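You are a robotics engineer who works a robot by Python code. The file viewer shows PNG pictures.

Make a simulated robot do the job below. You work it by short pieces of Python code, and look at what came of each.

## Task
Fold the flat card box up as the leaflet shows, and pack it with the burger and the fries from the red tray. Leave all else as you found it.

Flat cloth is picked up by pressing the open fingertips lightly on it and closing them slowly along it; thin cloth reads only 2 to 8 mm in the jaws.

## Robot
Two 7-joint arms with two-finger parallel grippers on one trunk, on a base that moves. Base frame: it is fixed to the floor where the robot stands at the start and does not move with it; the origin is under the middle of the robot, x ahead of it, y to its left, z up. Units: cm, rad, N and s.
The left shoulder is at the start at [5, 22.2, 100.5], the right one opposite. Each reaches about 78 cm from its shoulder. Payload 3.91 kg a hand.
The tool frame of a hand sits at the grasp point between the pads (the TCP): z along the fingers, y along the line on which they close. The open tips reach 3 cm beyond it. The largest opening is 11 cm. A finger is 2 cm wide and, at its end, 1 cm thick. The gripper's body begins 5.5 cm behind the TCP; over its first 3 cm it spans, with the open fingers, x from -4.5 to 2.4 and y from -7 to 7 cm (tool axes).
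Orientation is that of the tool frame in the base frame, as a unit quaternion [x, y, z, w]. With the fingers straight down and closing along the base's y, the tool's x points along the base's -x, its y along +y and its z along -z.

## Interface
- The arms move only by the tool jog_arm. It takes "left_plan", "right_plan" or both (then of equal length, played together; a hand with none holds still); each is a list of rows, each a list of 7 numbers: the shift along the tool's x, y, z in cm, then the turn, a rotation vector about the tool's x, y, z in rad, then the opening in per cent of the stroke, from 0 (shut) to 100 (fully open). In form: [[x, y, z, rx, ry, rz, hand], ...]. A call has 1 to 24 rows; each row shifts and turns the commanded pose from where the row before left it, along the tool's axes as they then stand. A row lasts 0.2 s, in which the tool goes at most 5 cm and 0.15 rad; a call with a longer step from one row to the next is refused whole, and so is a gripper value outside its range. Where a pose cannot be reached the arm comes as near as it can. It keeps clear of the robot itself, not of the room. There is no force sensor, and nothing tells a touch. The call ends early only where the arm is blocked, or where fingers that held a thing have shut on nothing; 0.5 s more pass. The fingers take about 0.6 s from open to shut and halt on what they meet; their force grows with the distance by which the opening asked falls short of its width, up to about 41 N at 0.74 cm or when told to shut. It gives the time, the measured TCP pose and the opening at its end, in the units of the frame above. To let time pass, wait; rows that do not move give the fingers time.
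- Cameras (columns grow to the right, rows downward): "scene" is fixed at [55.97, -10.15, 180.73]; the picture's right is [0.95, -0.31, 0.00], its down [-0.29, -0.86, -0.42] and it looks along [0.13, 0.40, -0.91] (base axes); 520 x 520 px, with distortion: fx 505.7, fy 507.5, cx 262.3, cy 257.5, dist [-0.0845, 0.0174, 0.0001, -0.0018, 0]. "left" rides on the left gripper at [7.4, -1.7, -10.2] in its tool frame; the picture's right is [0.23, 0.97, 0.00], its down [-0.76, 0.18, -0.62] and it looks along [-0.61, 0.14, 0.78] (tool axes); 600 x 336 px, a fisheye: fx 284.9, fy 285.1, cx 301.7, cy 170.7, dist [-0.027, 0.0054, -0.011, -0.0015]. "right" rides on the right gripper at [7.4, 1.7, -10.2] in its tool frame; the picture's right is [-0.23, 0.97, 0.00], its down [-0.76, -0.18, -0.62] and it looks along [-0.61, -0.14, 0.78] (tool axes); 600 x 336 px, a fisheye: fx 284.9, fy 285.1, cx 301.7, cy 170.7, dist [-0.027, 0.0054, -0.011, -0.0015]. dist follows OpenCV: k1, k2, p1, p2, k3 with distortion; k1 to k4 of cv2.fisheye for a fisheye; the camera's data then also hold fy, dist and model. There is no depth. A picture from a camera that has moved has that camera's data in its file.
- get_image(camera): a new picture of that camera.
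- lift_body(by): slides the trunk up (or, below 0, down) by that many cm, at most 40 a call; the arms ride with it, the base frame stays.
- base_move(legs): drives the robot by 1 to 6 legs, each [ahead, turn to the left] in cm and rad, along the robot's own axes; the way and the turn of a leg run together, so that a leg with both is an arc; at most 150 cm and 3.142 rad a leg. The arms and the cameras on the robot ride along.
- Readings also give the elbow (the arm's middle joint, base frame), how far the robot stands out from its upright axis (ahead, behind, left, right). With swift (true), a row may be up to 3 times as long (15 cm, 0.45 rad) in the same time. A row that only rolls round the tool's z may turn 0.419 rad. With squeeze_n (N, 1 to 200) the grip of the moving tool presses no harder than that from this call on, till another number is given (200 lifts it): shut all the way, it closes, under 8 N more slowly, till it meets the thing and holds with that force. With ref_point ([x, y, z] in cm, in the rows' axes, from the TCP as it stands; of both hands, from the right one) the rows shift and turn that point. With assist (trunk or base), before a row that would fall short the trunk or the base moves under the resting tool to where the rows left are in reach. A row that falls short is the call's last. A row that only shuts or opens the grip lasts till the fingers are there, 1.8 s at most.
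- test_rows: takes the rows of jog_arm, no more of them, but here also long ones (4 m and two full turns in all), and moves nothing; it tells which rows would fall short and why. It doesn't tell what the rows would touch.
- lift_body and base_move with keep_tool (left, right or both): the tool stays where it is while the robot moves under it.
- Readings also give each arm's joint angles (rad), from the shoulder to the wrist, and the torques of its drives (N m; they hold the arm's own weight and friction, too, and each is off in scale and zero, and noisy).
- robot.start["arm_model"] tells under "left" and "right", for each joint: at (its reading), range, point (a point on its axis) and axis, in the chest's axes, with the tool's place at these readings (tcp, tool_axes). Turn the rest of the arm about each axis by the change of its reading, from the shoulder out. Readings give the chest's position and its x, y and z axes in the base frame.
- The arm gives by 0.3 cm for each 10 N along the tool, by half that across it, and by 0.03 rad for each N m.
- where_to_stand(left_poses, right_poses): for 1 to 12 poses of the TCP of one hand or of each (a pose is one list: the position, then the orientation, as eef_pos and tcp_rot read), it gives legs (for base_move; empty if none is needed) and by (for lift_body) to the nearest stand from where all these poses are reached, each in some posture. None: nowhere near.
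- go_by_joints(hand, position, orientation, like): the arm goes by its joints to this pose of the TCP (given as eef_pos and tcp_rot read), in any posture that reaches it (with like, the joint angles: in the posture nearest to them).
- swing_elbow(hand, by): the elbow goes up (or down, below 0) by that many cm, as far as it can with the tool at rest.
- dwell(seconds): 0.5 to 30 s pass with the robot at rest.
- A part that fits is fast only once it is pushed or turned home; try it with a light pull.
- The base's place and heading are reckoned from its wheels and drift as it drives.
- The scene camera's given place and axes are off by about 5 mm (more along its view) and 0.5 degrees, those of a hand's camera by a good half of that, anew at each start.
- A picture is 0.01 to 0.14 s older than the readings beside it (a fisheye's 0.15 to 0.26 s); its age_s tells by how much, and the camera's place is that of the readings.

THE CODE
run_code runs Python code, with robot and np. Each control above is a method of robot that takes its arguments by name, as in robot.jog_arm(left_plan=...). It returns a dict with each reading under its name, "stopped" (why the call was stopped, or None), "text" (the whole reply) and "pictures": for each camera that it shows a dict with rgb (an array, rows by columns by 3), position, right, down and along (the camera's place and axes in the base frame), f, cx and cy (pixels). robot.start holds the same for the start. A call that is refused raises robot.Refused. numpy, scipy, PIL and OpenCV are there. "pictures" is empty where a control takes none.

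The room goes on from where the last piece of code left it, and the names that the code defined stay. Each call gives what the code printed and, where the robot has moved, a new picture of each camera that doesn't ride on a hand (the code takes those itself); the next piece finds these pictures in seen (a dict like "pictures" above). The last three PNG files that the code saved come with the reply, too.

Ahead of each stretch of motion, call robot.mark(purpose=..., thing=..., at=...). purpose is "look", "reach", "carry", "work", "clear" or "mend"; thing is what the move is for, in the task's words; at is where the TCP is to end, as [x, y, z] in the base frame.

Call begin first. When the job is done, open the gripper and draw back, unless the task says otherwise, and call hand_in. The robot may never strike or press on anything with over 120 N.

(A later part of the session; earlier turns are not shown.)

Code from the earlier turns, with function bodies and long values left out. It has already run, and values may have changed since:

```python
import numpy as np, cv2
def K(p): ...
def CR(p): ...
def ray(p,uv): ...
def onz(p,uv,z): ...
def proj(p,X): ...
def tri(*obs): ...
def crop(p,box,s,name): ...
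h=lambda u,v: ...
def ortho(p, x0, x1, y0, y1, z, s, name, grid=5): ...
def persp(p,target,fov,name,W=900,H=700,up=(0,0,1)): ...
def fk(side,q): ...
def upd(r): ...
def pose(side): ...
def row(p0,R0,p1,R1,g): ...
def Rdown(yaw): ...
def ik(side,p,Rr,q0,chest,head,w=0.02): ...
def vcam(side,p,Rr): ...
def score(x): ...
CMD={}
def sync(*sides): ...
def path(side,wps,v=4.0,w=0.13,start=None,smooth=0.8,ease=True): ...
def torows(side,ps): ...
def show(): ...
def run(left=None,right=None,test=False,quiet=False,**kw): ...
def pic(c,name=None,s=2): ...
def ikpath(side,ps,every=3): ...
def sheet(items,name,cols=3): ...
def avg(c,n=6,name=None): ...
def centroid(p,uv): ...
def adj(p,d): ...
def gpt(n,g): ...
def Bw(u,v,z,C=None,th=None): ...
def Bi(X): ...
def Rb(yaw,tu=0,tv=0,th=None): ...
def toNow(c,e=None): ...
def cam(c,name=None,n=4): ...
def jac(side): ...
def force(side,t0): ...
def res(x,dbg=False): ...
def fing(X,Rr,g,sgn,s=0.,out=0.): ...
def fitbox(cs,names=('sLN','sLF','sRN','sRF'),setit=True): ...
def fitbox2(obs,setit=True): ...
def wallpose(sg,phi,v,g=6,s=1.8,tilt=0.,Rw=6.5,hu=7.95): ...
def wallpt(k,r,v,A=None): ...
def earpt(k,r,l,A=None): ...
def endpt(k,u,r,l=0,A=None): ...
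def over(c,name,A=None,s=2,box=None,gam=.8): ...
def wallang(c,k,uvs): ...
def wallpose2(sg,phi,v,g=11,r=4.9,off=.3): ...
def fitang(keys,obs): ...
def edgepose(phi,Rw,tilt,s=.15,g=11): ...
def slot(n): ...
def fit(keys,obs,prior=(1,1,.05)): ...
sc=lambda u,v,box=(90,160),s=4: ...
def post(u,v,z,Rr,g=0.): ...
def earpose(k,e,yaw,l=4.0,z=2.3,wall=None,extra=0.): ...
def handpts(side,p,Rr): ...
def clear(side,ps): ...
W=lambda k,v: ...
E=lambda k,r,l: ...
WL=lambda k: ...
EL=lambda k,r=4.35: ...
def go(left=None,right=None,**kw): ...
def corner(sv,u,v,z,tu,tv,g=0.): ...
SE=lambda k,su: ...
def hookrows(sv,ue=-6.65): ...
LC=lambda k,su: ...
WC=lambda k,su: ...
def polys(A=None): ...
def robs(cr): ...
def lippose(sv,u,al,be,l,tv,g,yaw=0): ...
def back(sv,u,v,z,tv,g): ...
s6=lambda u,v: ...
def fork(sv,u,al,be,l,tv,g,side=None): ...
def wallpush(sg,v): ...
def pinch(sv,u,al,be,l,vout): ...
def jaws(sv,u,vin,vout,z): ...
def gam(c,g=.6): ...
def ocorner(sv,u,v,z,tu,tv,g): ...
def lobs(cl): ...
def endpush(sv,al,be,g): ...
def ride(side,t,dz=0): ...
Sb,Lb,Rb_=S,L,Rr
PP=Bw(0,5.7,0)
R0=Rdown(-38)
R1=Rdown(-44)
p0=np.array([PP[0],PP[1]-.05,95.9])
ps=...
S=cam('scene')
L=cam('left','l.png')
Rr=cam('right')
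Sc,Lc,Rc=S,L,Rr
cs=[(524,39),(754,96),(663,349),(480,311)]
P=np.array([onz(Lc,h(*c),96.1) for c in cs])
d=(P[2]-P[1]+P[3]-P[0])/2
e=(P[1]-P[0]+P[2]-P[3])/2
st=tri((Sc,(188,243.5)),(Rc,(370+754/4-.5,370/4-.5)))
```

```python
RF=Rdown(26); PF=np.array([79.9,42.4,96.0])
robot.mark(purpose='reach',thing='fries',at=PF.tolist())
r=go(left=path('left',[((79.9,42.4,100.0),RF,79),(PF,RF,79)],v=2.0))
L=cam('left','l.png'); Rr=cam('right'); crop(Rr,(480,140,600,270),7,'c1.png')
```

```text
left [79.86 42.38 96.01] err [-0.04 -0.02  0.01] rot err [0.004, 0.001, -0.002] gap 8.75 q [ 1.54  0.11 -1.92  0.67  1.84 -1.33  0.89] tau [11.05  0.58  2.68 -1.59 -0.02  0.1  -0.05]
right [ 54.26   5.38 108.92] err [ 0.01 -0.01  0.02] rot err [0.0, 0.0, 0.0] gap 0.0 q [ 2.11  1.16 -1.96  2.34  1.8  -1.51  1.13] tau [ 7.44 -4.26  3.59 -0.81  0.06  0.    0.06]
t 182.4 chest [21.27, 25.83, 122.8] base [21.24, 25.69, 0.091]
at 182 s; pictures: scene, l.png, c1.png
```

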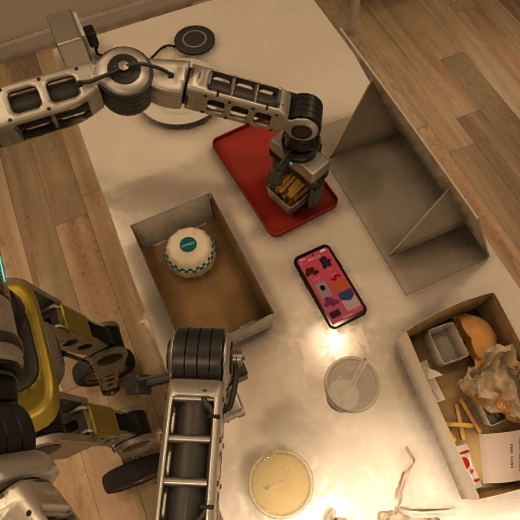

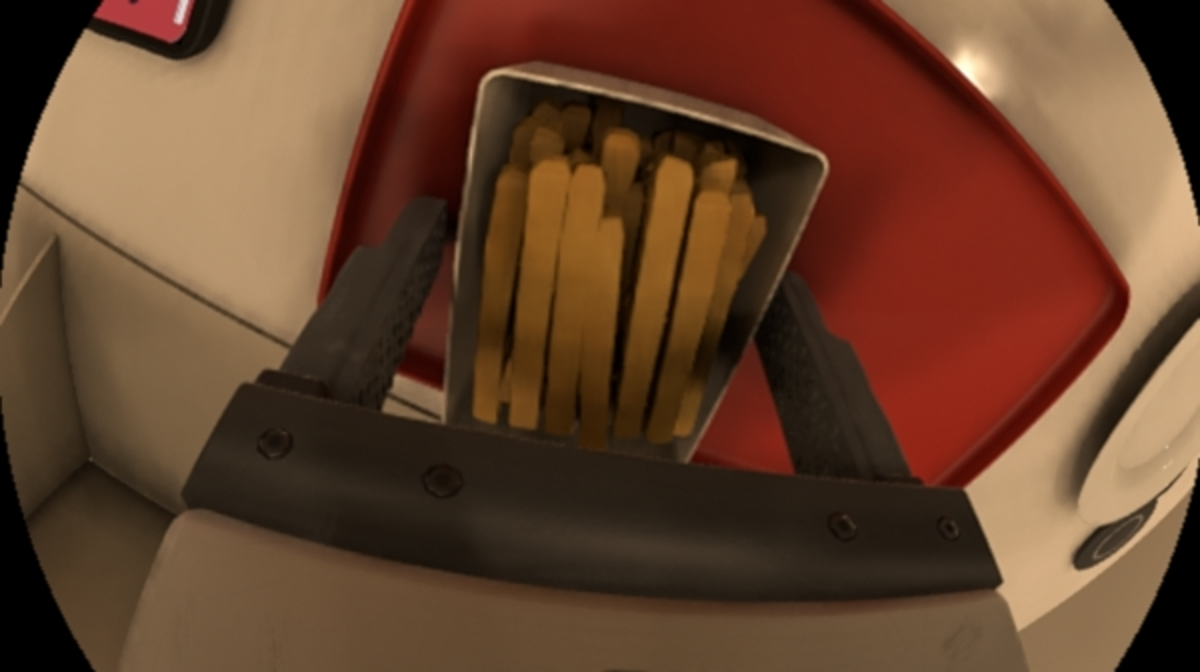

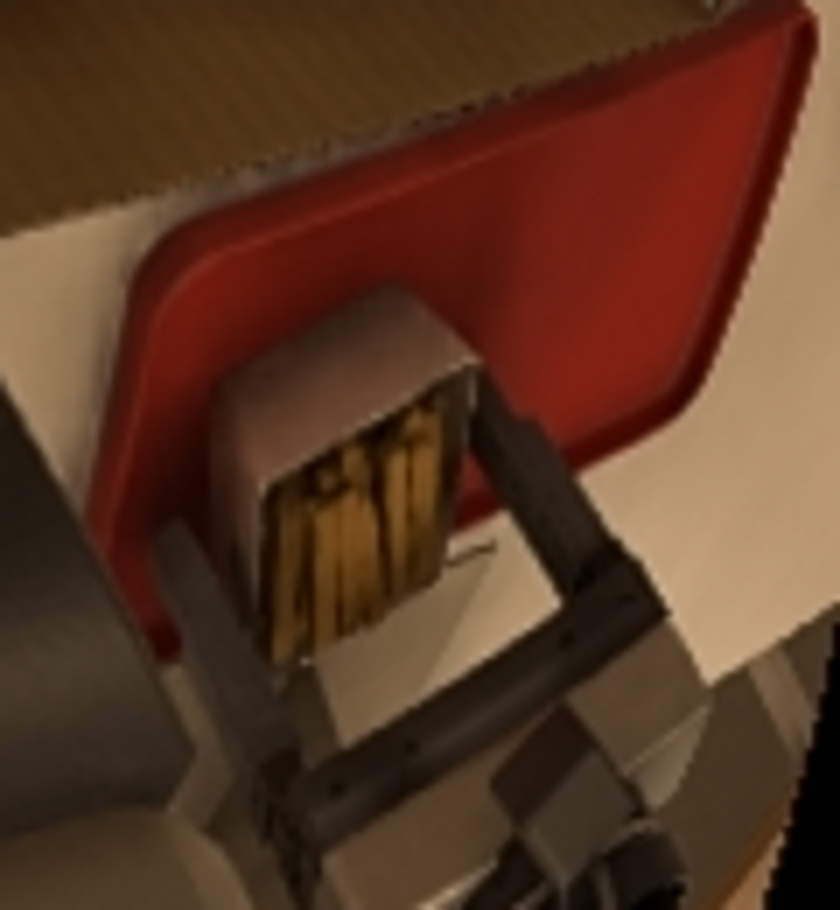

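```python
r=run(left=[(PF,RF,0)],squeeze_n=6)
L=cam('left','l0.png')
PQ=Bw(0,-5.1,0); PQ[2]=95.72
if 6.2<r['left_finger_gap']<7.3:
    robot.mark(purpose='carry',thing='fries',at=PQ.round(1).tolist())
    r=go(left=path('left',[((79.6,42.3,99.5),RF,0)],v=1.8),squeeze_n=6)
    L=cam('left','l.png'); Rr=cam('right'); crop(Rr,(480,140,600,270),7,'c1.png')
```

```text
left [79.89 42.47 96.18] err [-0.01  0.07  0.18] rot err [0.002, -0.001, -0.0] gap 6.97 q [ 1.54  0.11 -1.92  0.67  1.84 -1.33  0.89] tau [10.9  -0.75  2.83 -1.65  0.1   0.04 -0.02]
right [ 54.26   5.39 108.92] err [0.01 0.   0.02] rot err [0.0, 0.0, 0.0] gap 0.0 q [ 2.11  1.16 -1.96  2.34  1.8  -1.51  1.13] tau [ 7.43 -4.15  3.62 -0.85  0.04  0.02  0.07]
t 183.9 chest [21.27, 25.84, 122.8] base [21.24, 25.7, 0.091]
left [79.44 42.3  99.51] err [-0.16  0.    0.01] rot err [0.002, -0.001, -0.0] gap 6.97 q [ 1.61  0.15 -1.9   0.76  1.83 -1.38  0.94] tau [11.41 -0.76  3.28 -1.77  0.11 -0.04 -0.06]
right [ 54.27   5.39 108.92] err [0.02 0.   0.02] rot err [0.0, 0.0, 0.0] gap 0.0 q [ 2.11  1.16 -1.96  2.34  1.8  -1.51  1.13] tau [ 7.5  -4.12  3.61 -0.87  0.04  0.01  0.07]
t 185.1 chest [21.28, 25.84, 122.8] base [21.24, 25.69, 0.091]
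at 185 s; pictures: scene, l0.png, l.png, c1.png
```

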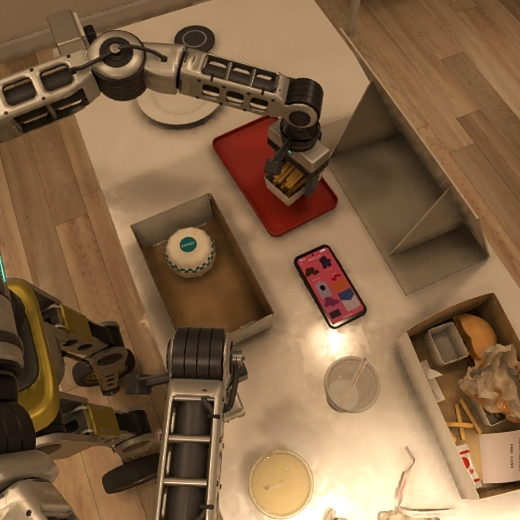

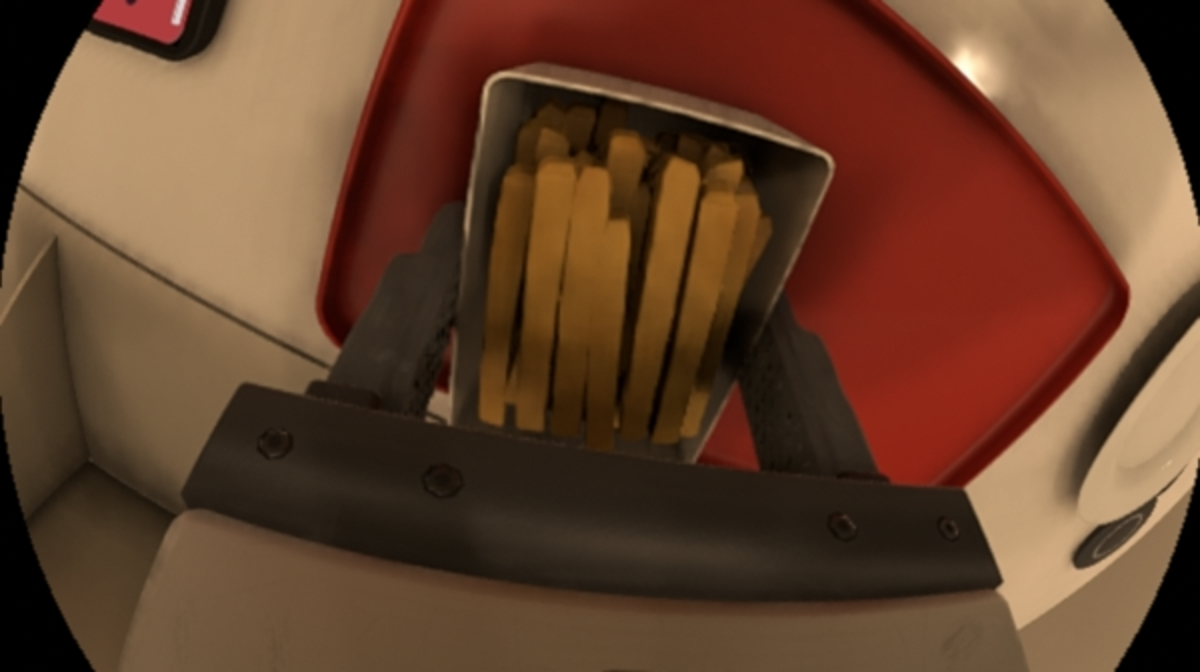

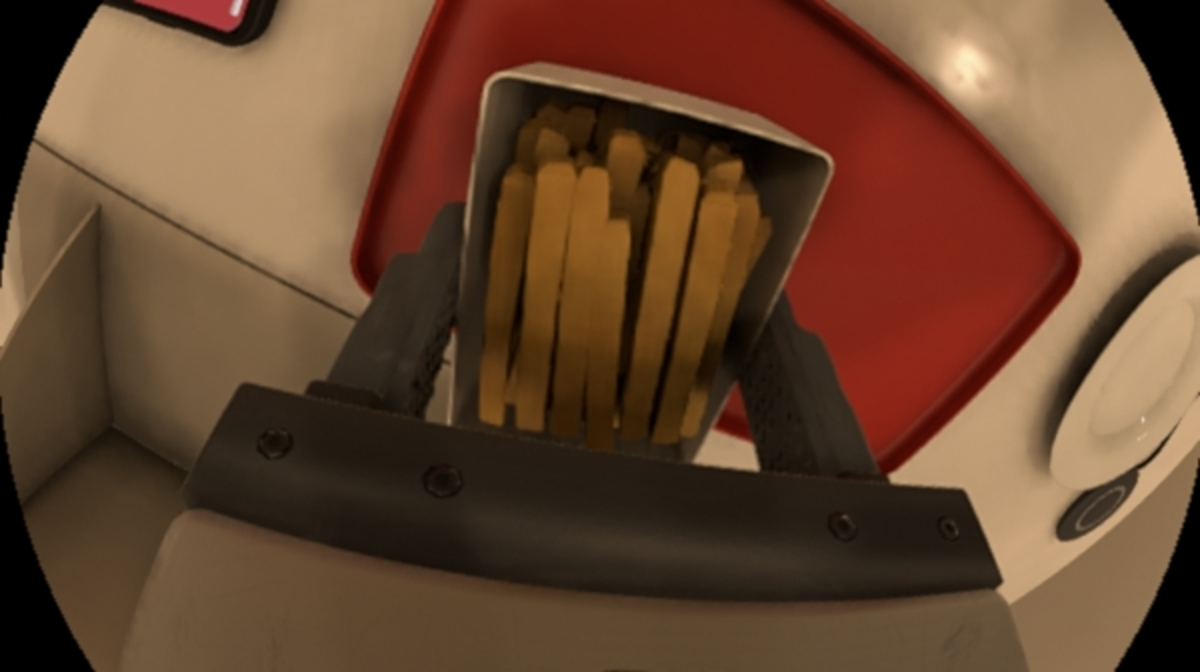

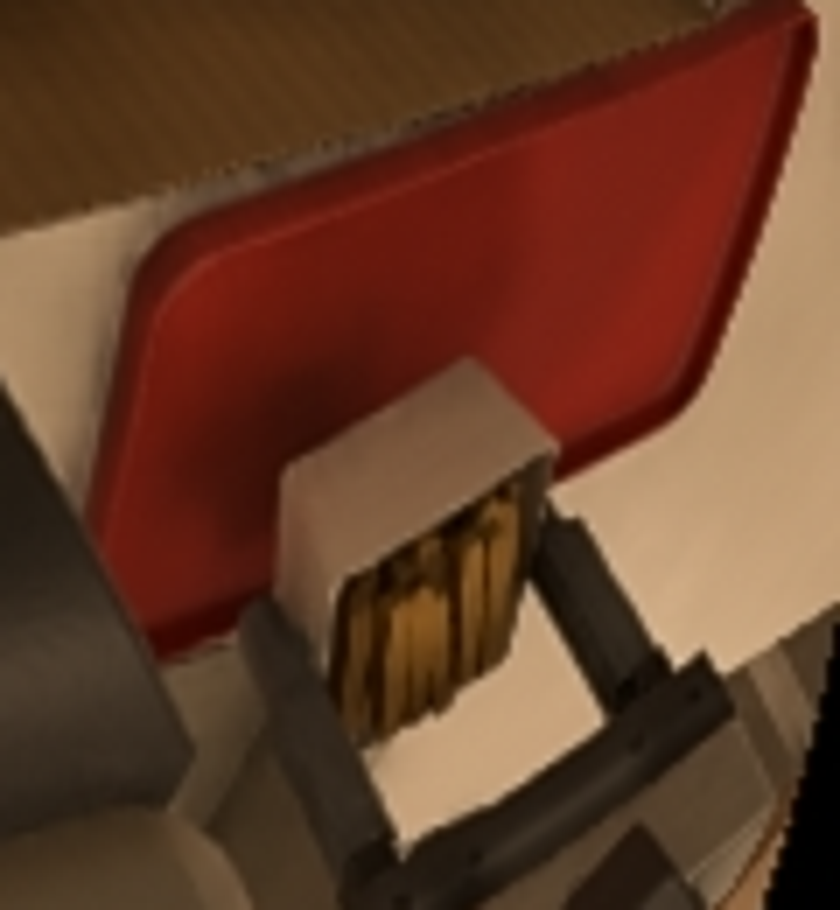

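```python
PQ=Bw(0,-5.45,0); PQ[2]=95.85
RQ=Rdown(9)
ps=path('left',[((78.0,41.0,105.0),Rdown(25),0),((PQ[0],PQ[1],105.5),RQ,0),((PQ[0],PQ[1],98.0),RQ,0)],v=3.0)
ps+= [(np.array([PQ[0],PQ[1],z]),RQ,0) for z in (97.0,96.3,95.85)]
for p,R,g in ps: print(np.round(Bi(p),1))
r=go(left=ps,squeeze_n=6)
S=cam('scene'); L=cam('left','l.png'); Rr=cam('right'); crop(Rr,(370,0,600,210),4,'c1.png')
```

```text
[24.1  9.5  8.3]
[23.3  9.  10.7]
[21.8  8.1 12.5]
[19.4  6.6 12.9]
[16.9  5.1 12.9]
[14.4  3.5 13. ]
[11.9  1.9 13. ]
[ 9.4  0.4 13.1]
[ 6.8 -1.2 13.1]
[ 4.3 -2.8 13.2]
[ 1.8 -4.3 13.2]
[ 0.3 -5.3 12.1]
[ 0.  -5.5  9.5]
[ 0.  -5.5  6.9]
[ 0.  -5.5  5.8]
[ 0.  -5.5  4.8]
[ 0.  -5.5  4.1]
[ 0.  -5.5  3.6]
left [57.87 23.58 96.03] err [0.02 0.01 0.18] rot err [-0.004, 0.002, -0.003] gap 6.97 q [ 1.72  0.01 -1.98  1.65  1.7  -1.16  1.64] tau [ 8.48  1.63  4.53 -0.46  0.   -0.07  0.06]
right [ 54.26   5.38 108.89] err [ 0.01 -0.01 -0.01] rot err [0.0, 0.0, 0.0] gap 0.0 q [ 2.11  1.16 -1.96  2.34  1.8  -1.51  1.13] tau [ 7.95 -4.09  3.85 -1.03  0.1  -0.08  0.03]
t 189.1 chest [21.29, 25.83, 122.79] base [21.24, 25.69, 0.091]
at 189 s; pictures: scene, l.png, c1.png
```

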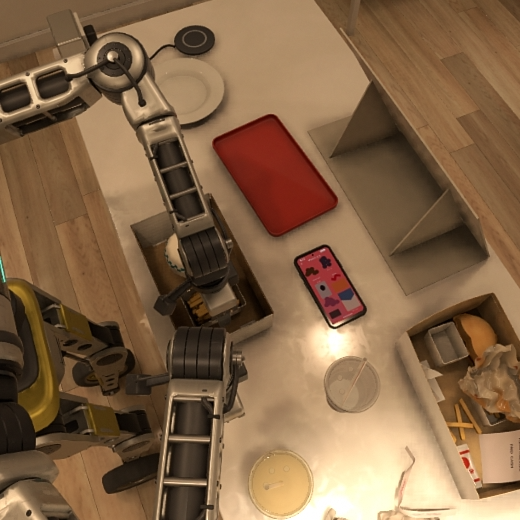

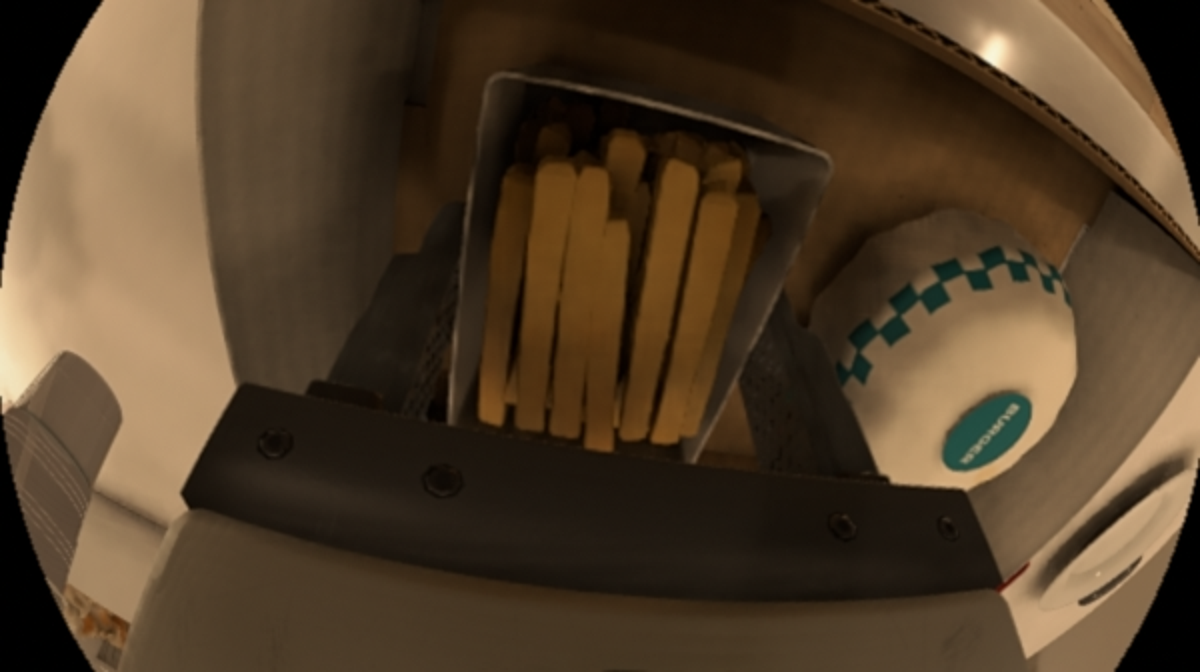

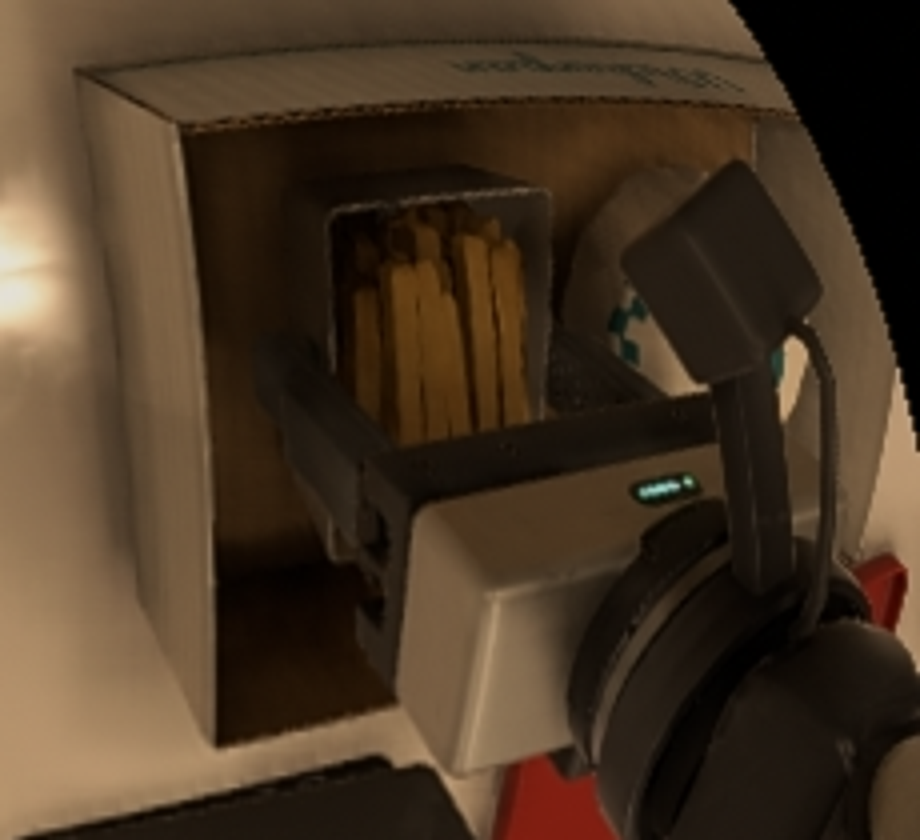

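```python
robot.mark(purpose='clear',thing='fries',at=[51.0,49.0,112.0])
r=run(left=[(PQ,RQ,73)])
L=cam('left','l0.png')
if r['left_finger_gap']>7.6:
    pl=path('left',[((PQ[0],PQ[1],104.5),RQ,73),((56.5,28.0,110.0),RQ,82),((51.0,49.0,112.0),Rdown(6),100)],v=3.8)
    p_r,R_r=CMD['right'][0],CMD['right'][1]
    n=len(pl)
    pr=[(np.array(p_r,float),R_r,float(np.clip((i-(n-6))/5,0,1)*100)) for i in range(n)]
    for (p,R,g),q in zip(pl,pr): print(np.round(Bi(p),1),round(g),q[2])
    r=go(left=pl,right=pr)
S=cam('scene','s.png'); L=cam('left','l.png'); Rr=cam('right'); crop(Rr,(370,0,600,210),4,'c1.png')
```

```text
left [57.82 23.6  96.05] err [-0.03  0.03  0.2 ] rot err [-0.004, -0.0, -0.003] gap 8.07 q [ 1.72  0.01 -1.98  1.65  1.7  -1.16  1.65] tau [ 7.89  0.33  4.2  -0.98  0.14 -0.06 -0.05]
right [ 54.26   5.39 108.92] err [0.01 0.   0.02] rot err [0.0, 0.0, 0.0] gap 0.0 q [ 2.11  1.16 -1.96  2.34  1.8  -1.51  1.13] tau [ 7.41 -4.34  3.62 -0.82  0.04 -0.01  0.08]
t 189.7 chest [21.27, 25.84, 122.8] base [21.24, 25.7, 0.091]
[ 0.  -5.5  5. ] 73 0.0
[ 0.  -5.5  8.1] 73 0.0
[-0.1 -5.1 11.6] 73 0.0
[-0.3 -3.5 14.6] 77 0.0
[-0.6 -1.  16.9] 81 0.0
[-0.9  2.1 18.1] 84 0.0
[-1.3  5.6 18.4] 87 0.0
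[-1.6  9.2 18.7] 90 20.0
[-2.  12.7 19.1] 93 40.0
[-2.3 16.3 19.4] 96 60.0
[-2.7 19.4 19.7] 99 80.0
[-2.8 20.7 19.8] 100 100.0
left [ 50.82  49.02 112.1 ] err [-0.18  0.02  0.1 ] rot err [-0.002, 0.002, -0.001] gap 10.87 q [ 2.1   1.02 -1.83  2.29  1.91 -1.55  1.23] tau [ 5.58 -4.04  3.57 -2.15  0.08 -0.05  0.07]
right [ 54.27   5.35 108.91] err [ 0.02 -0.04  0.01] rot err [-0.004, 0.002, 0.002] gap 10.97 q [ 2.11  1.16 -1.96  2.34  1.8  -1.51  1.12] tau [ 7.59 -4.66  3.67 -0.72  0.04  0.01  0.07]
t 192.7 chest [21.27, 25.74, 122.94] base [20.73, 25.89, 0.087]
at 193 s; pictures: scene, s.png, l.png, c1.png
```

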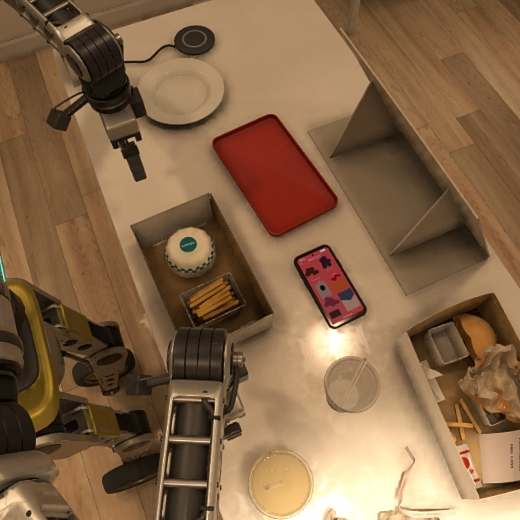

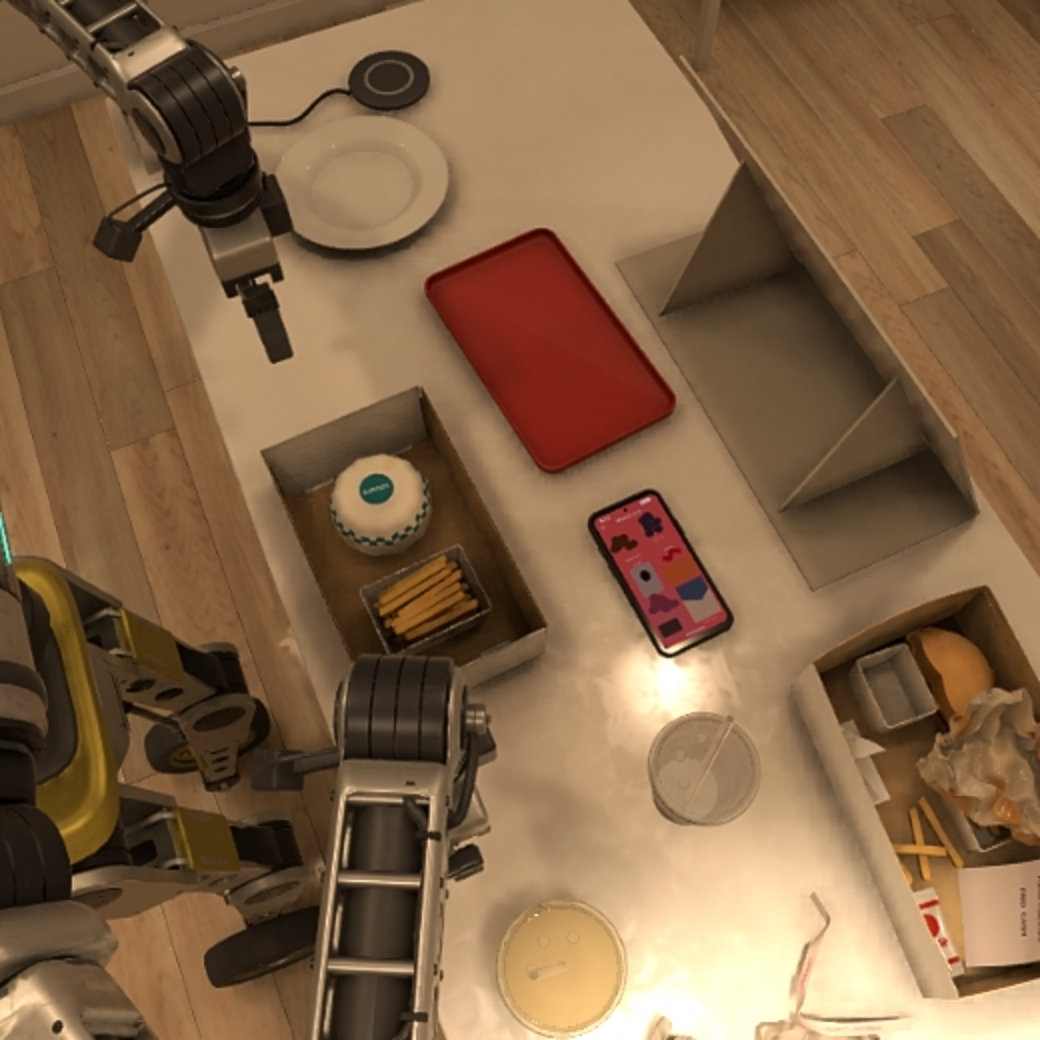

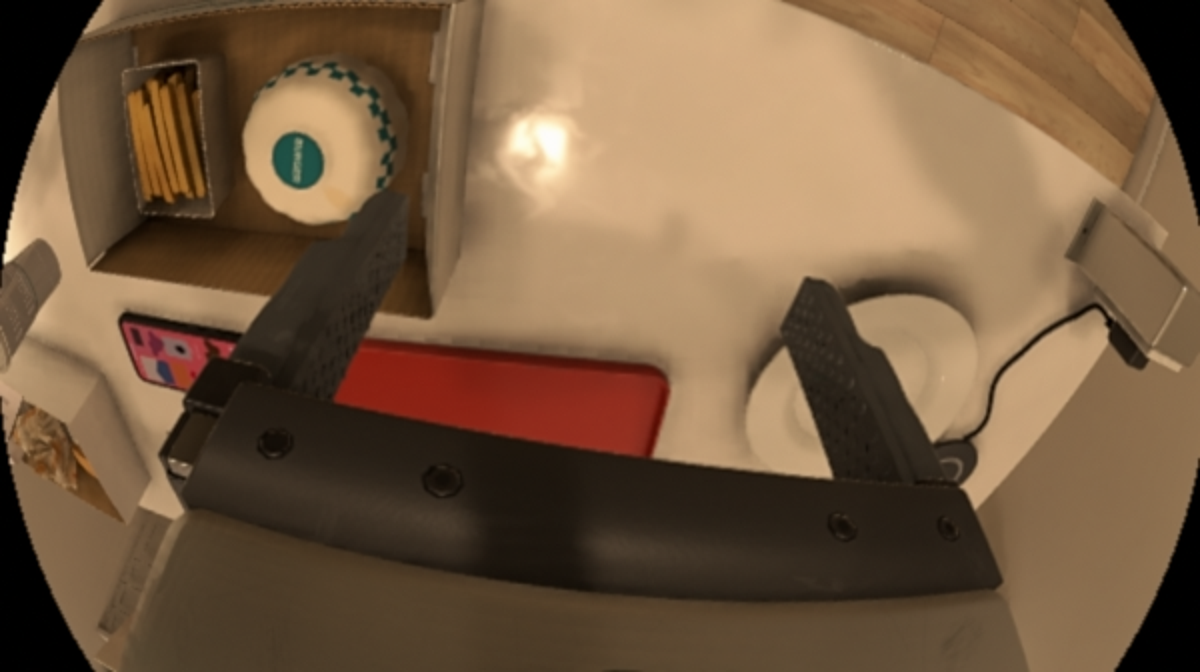

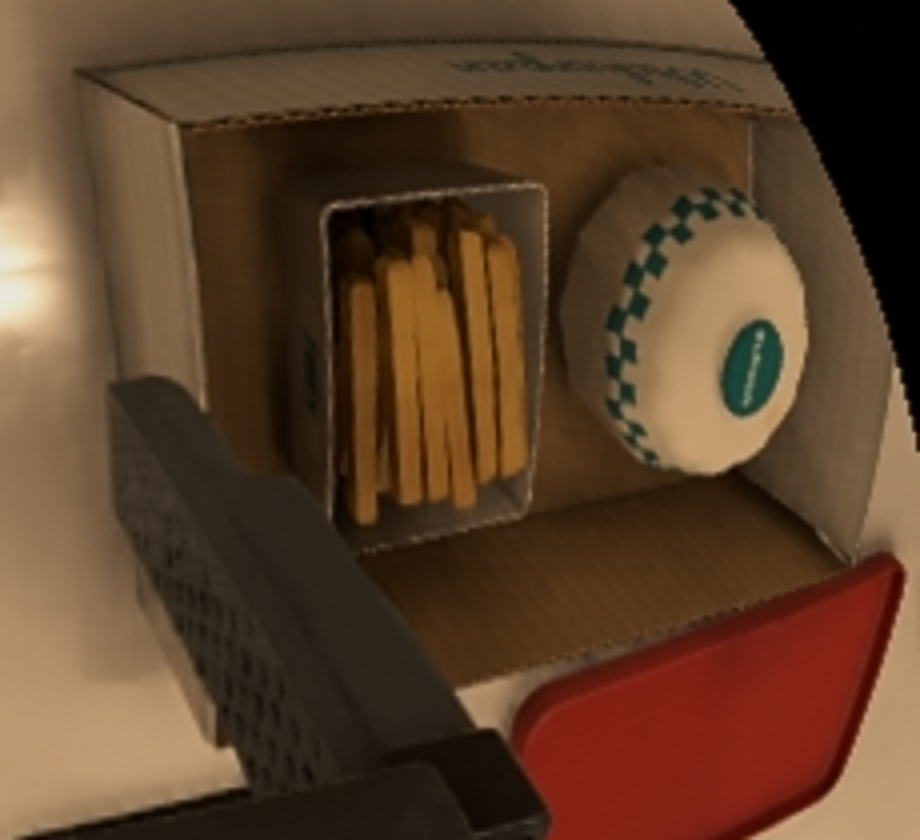

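```python
from PIL import Image
import cv2
S=cam('scene',n=8); L=cam('left',n=8)
a=robot.start['pictures']['scene']['rgb'].astype(np.uint8); b=np.clip(S['rgb'],0,255).astype(np.uint8)
Image.fromarray(cv2.resize(np.hstack([a,b]),None,fx=1.5,fy=1.5,interpolation=cv2.INTER_CUBIC)).save('cmp.png')
def gc(p,box,s,name,g=.6):
    x0,y0,x1,y1=box; im=np.clip(p['rgb'][y0:y1,x0:x1].astype(np.float32),0,255)
    im=cv2.resize(im,None,fx=s,fy=s,interpolation=cv2.INTER_CUBIC)
    Image.fromarray((255*(np.clip(im,0,255)/255)**g).astype(np.uint8)).save(name)
gc(S,(120,185,285,365),6,'c1.png'); gc(L,(15,0,260,175),5,'c2.png')
```

```text
at 193 s; pictures: cmp.png, c1.png, c2.png
```

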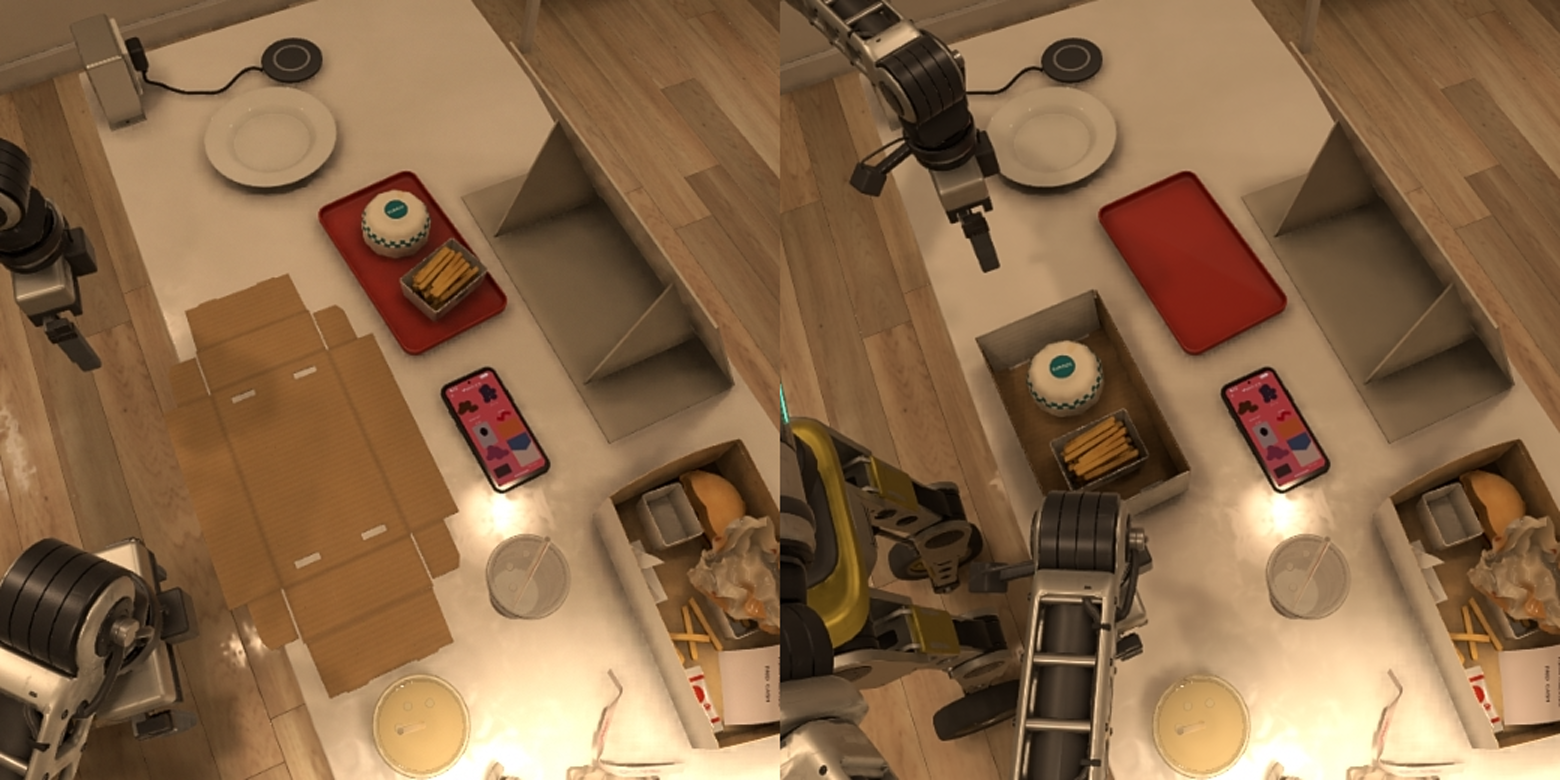

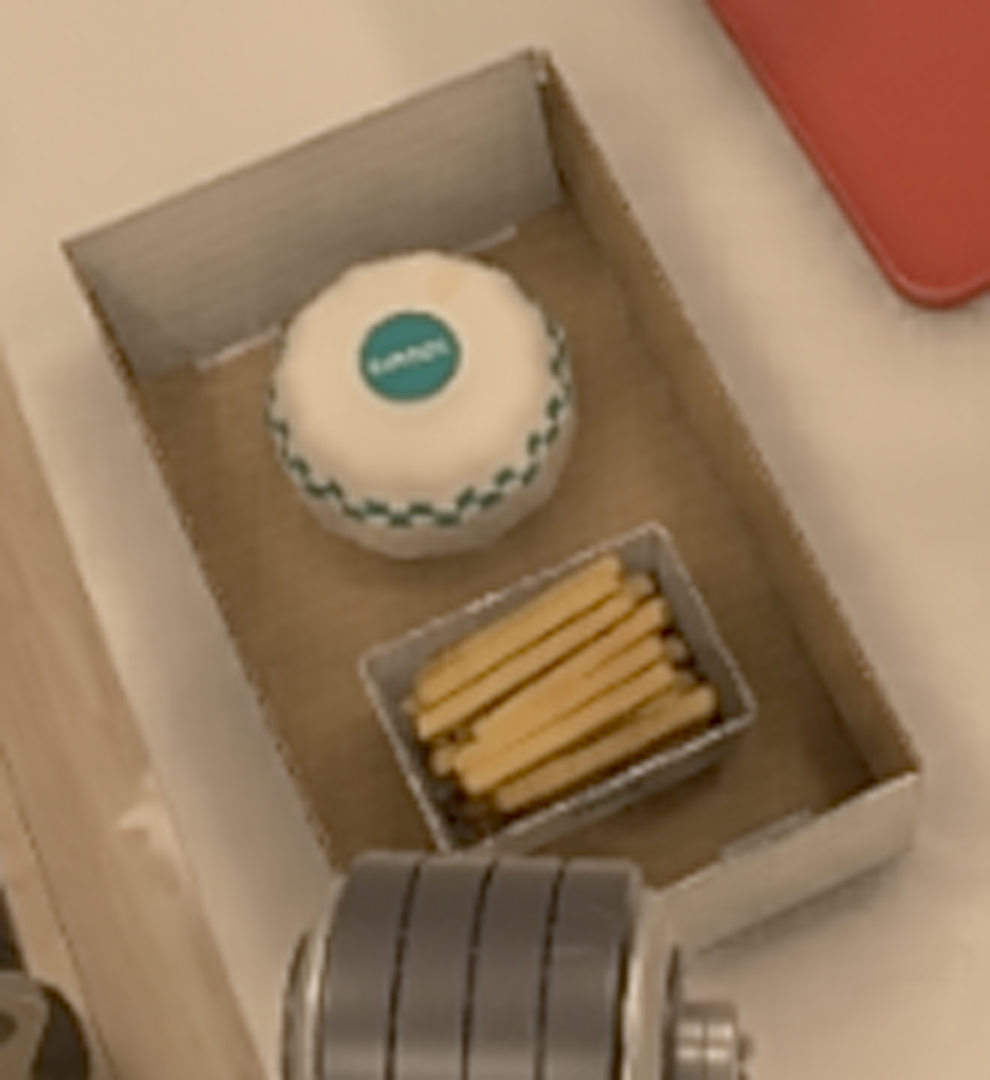

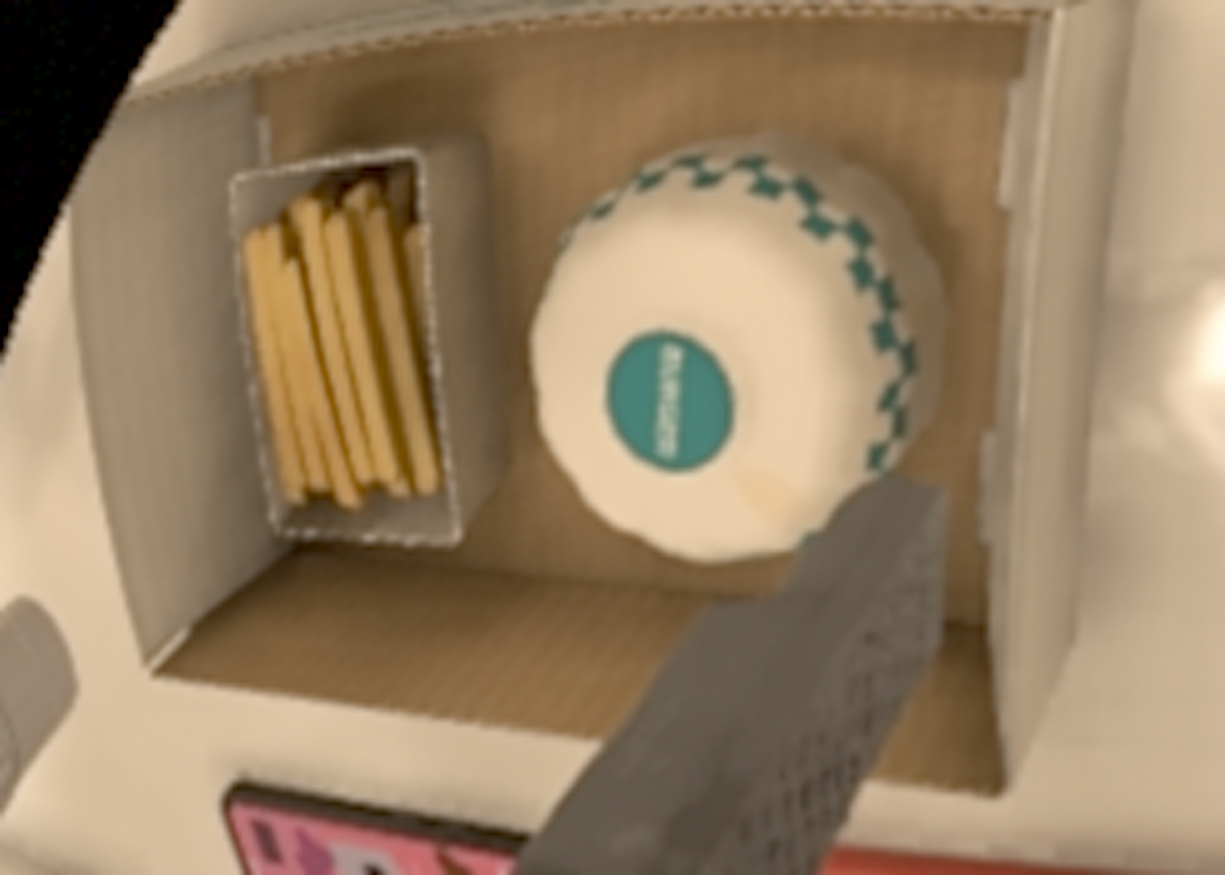

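Request:
hand_in()

```text
Handed in.
```

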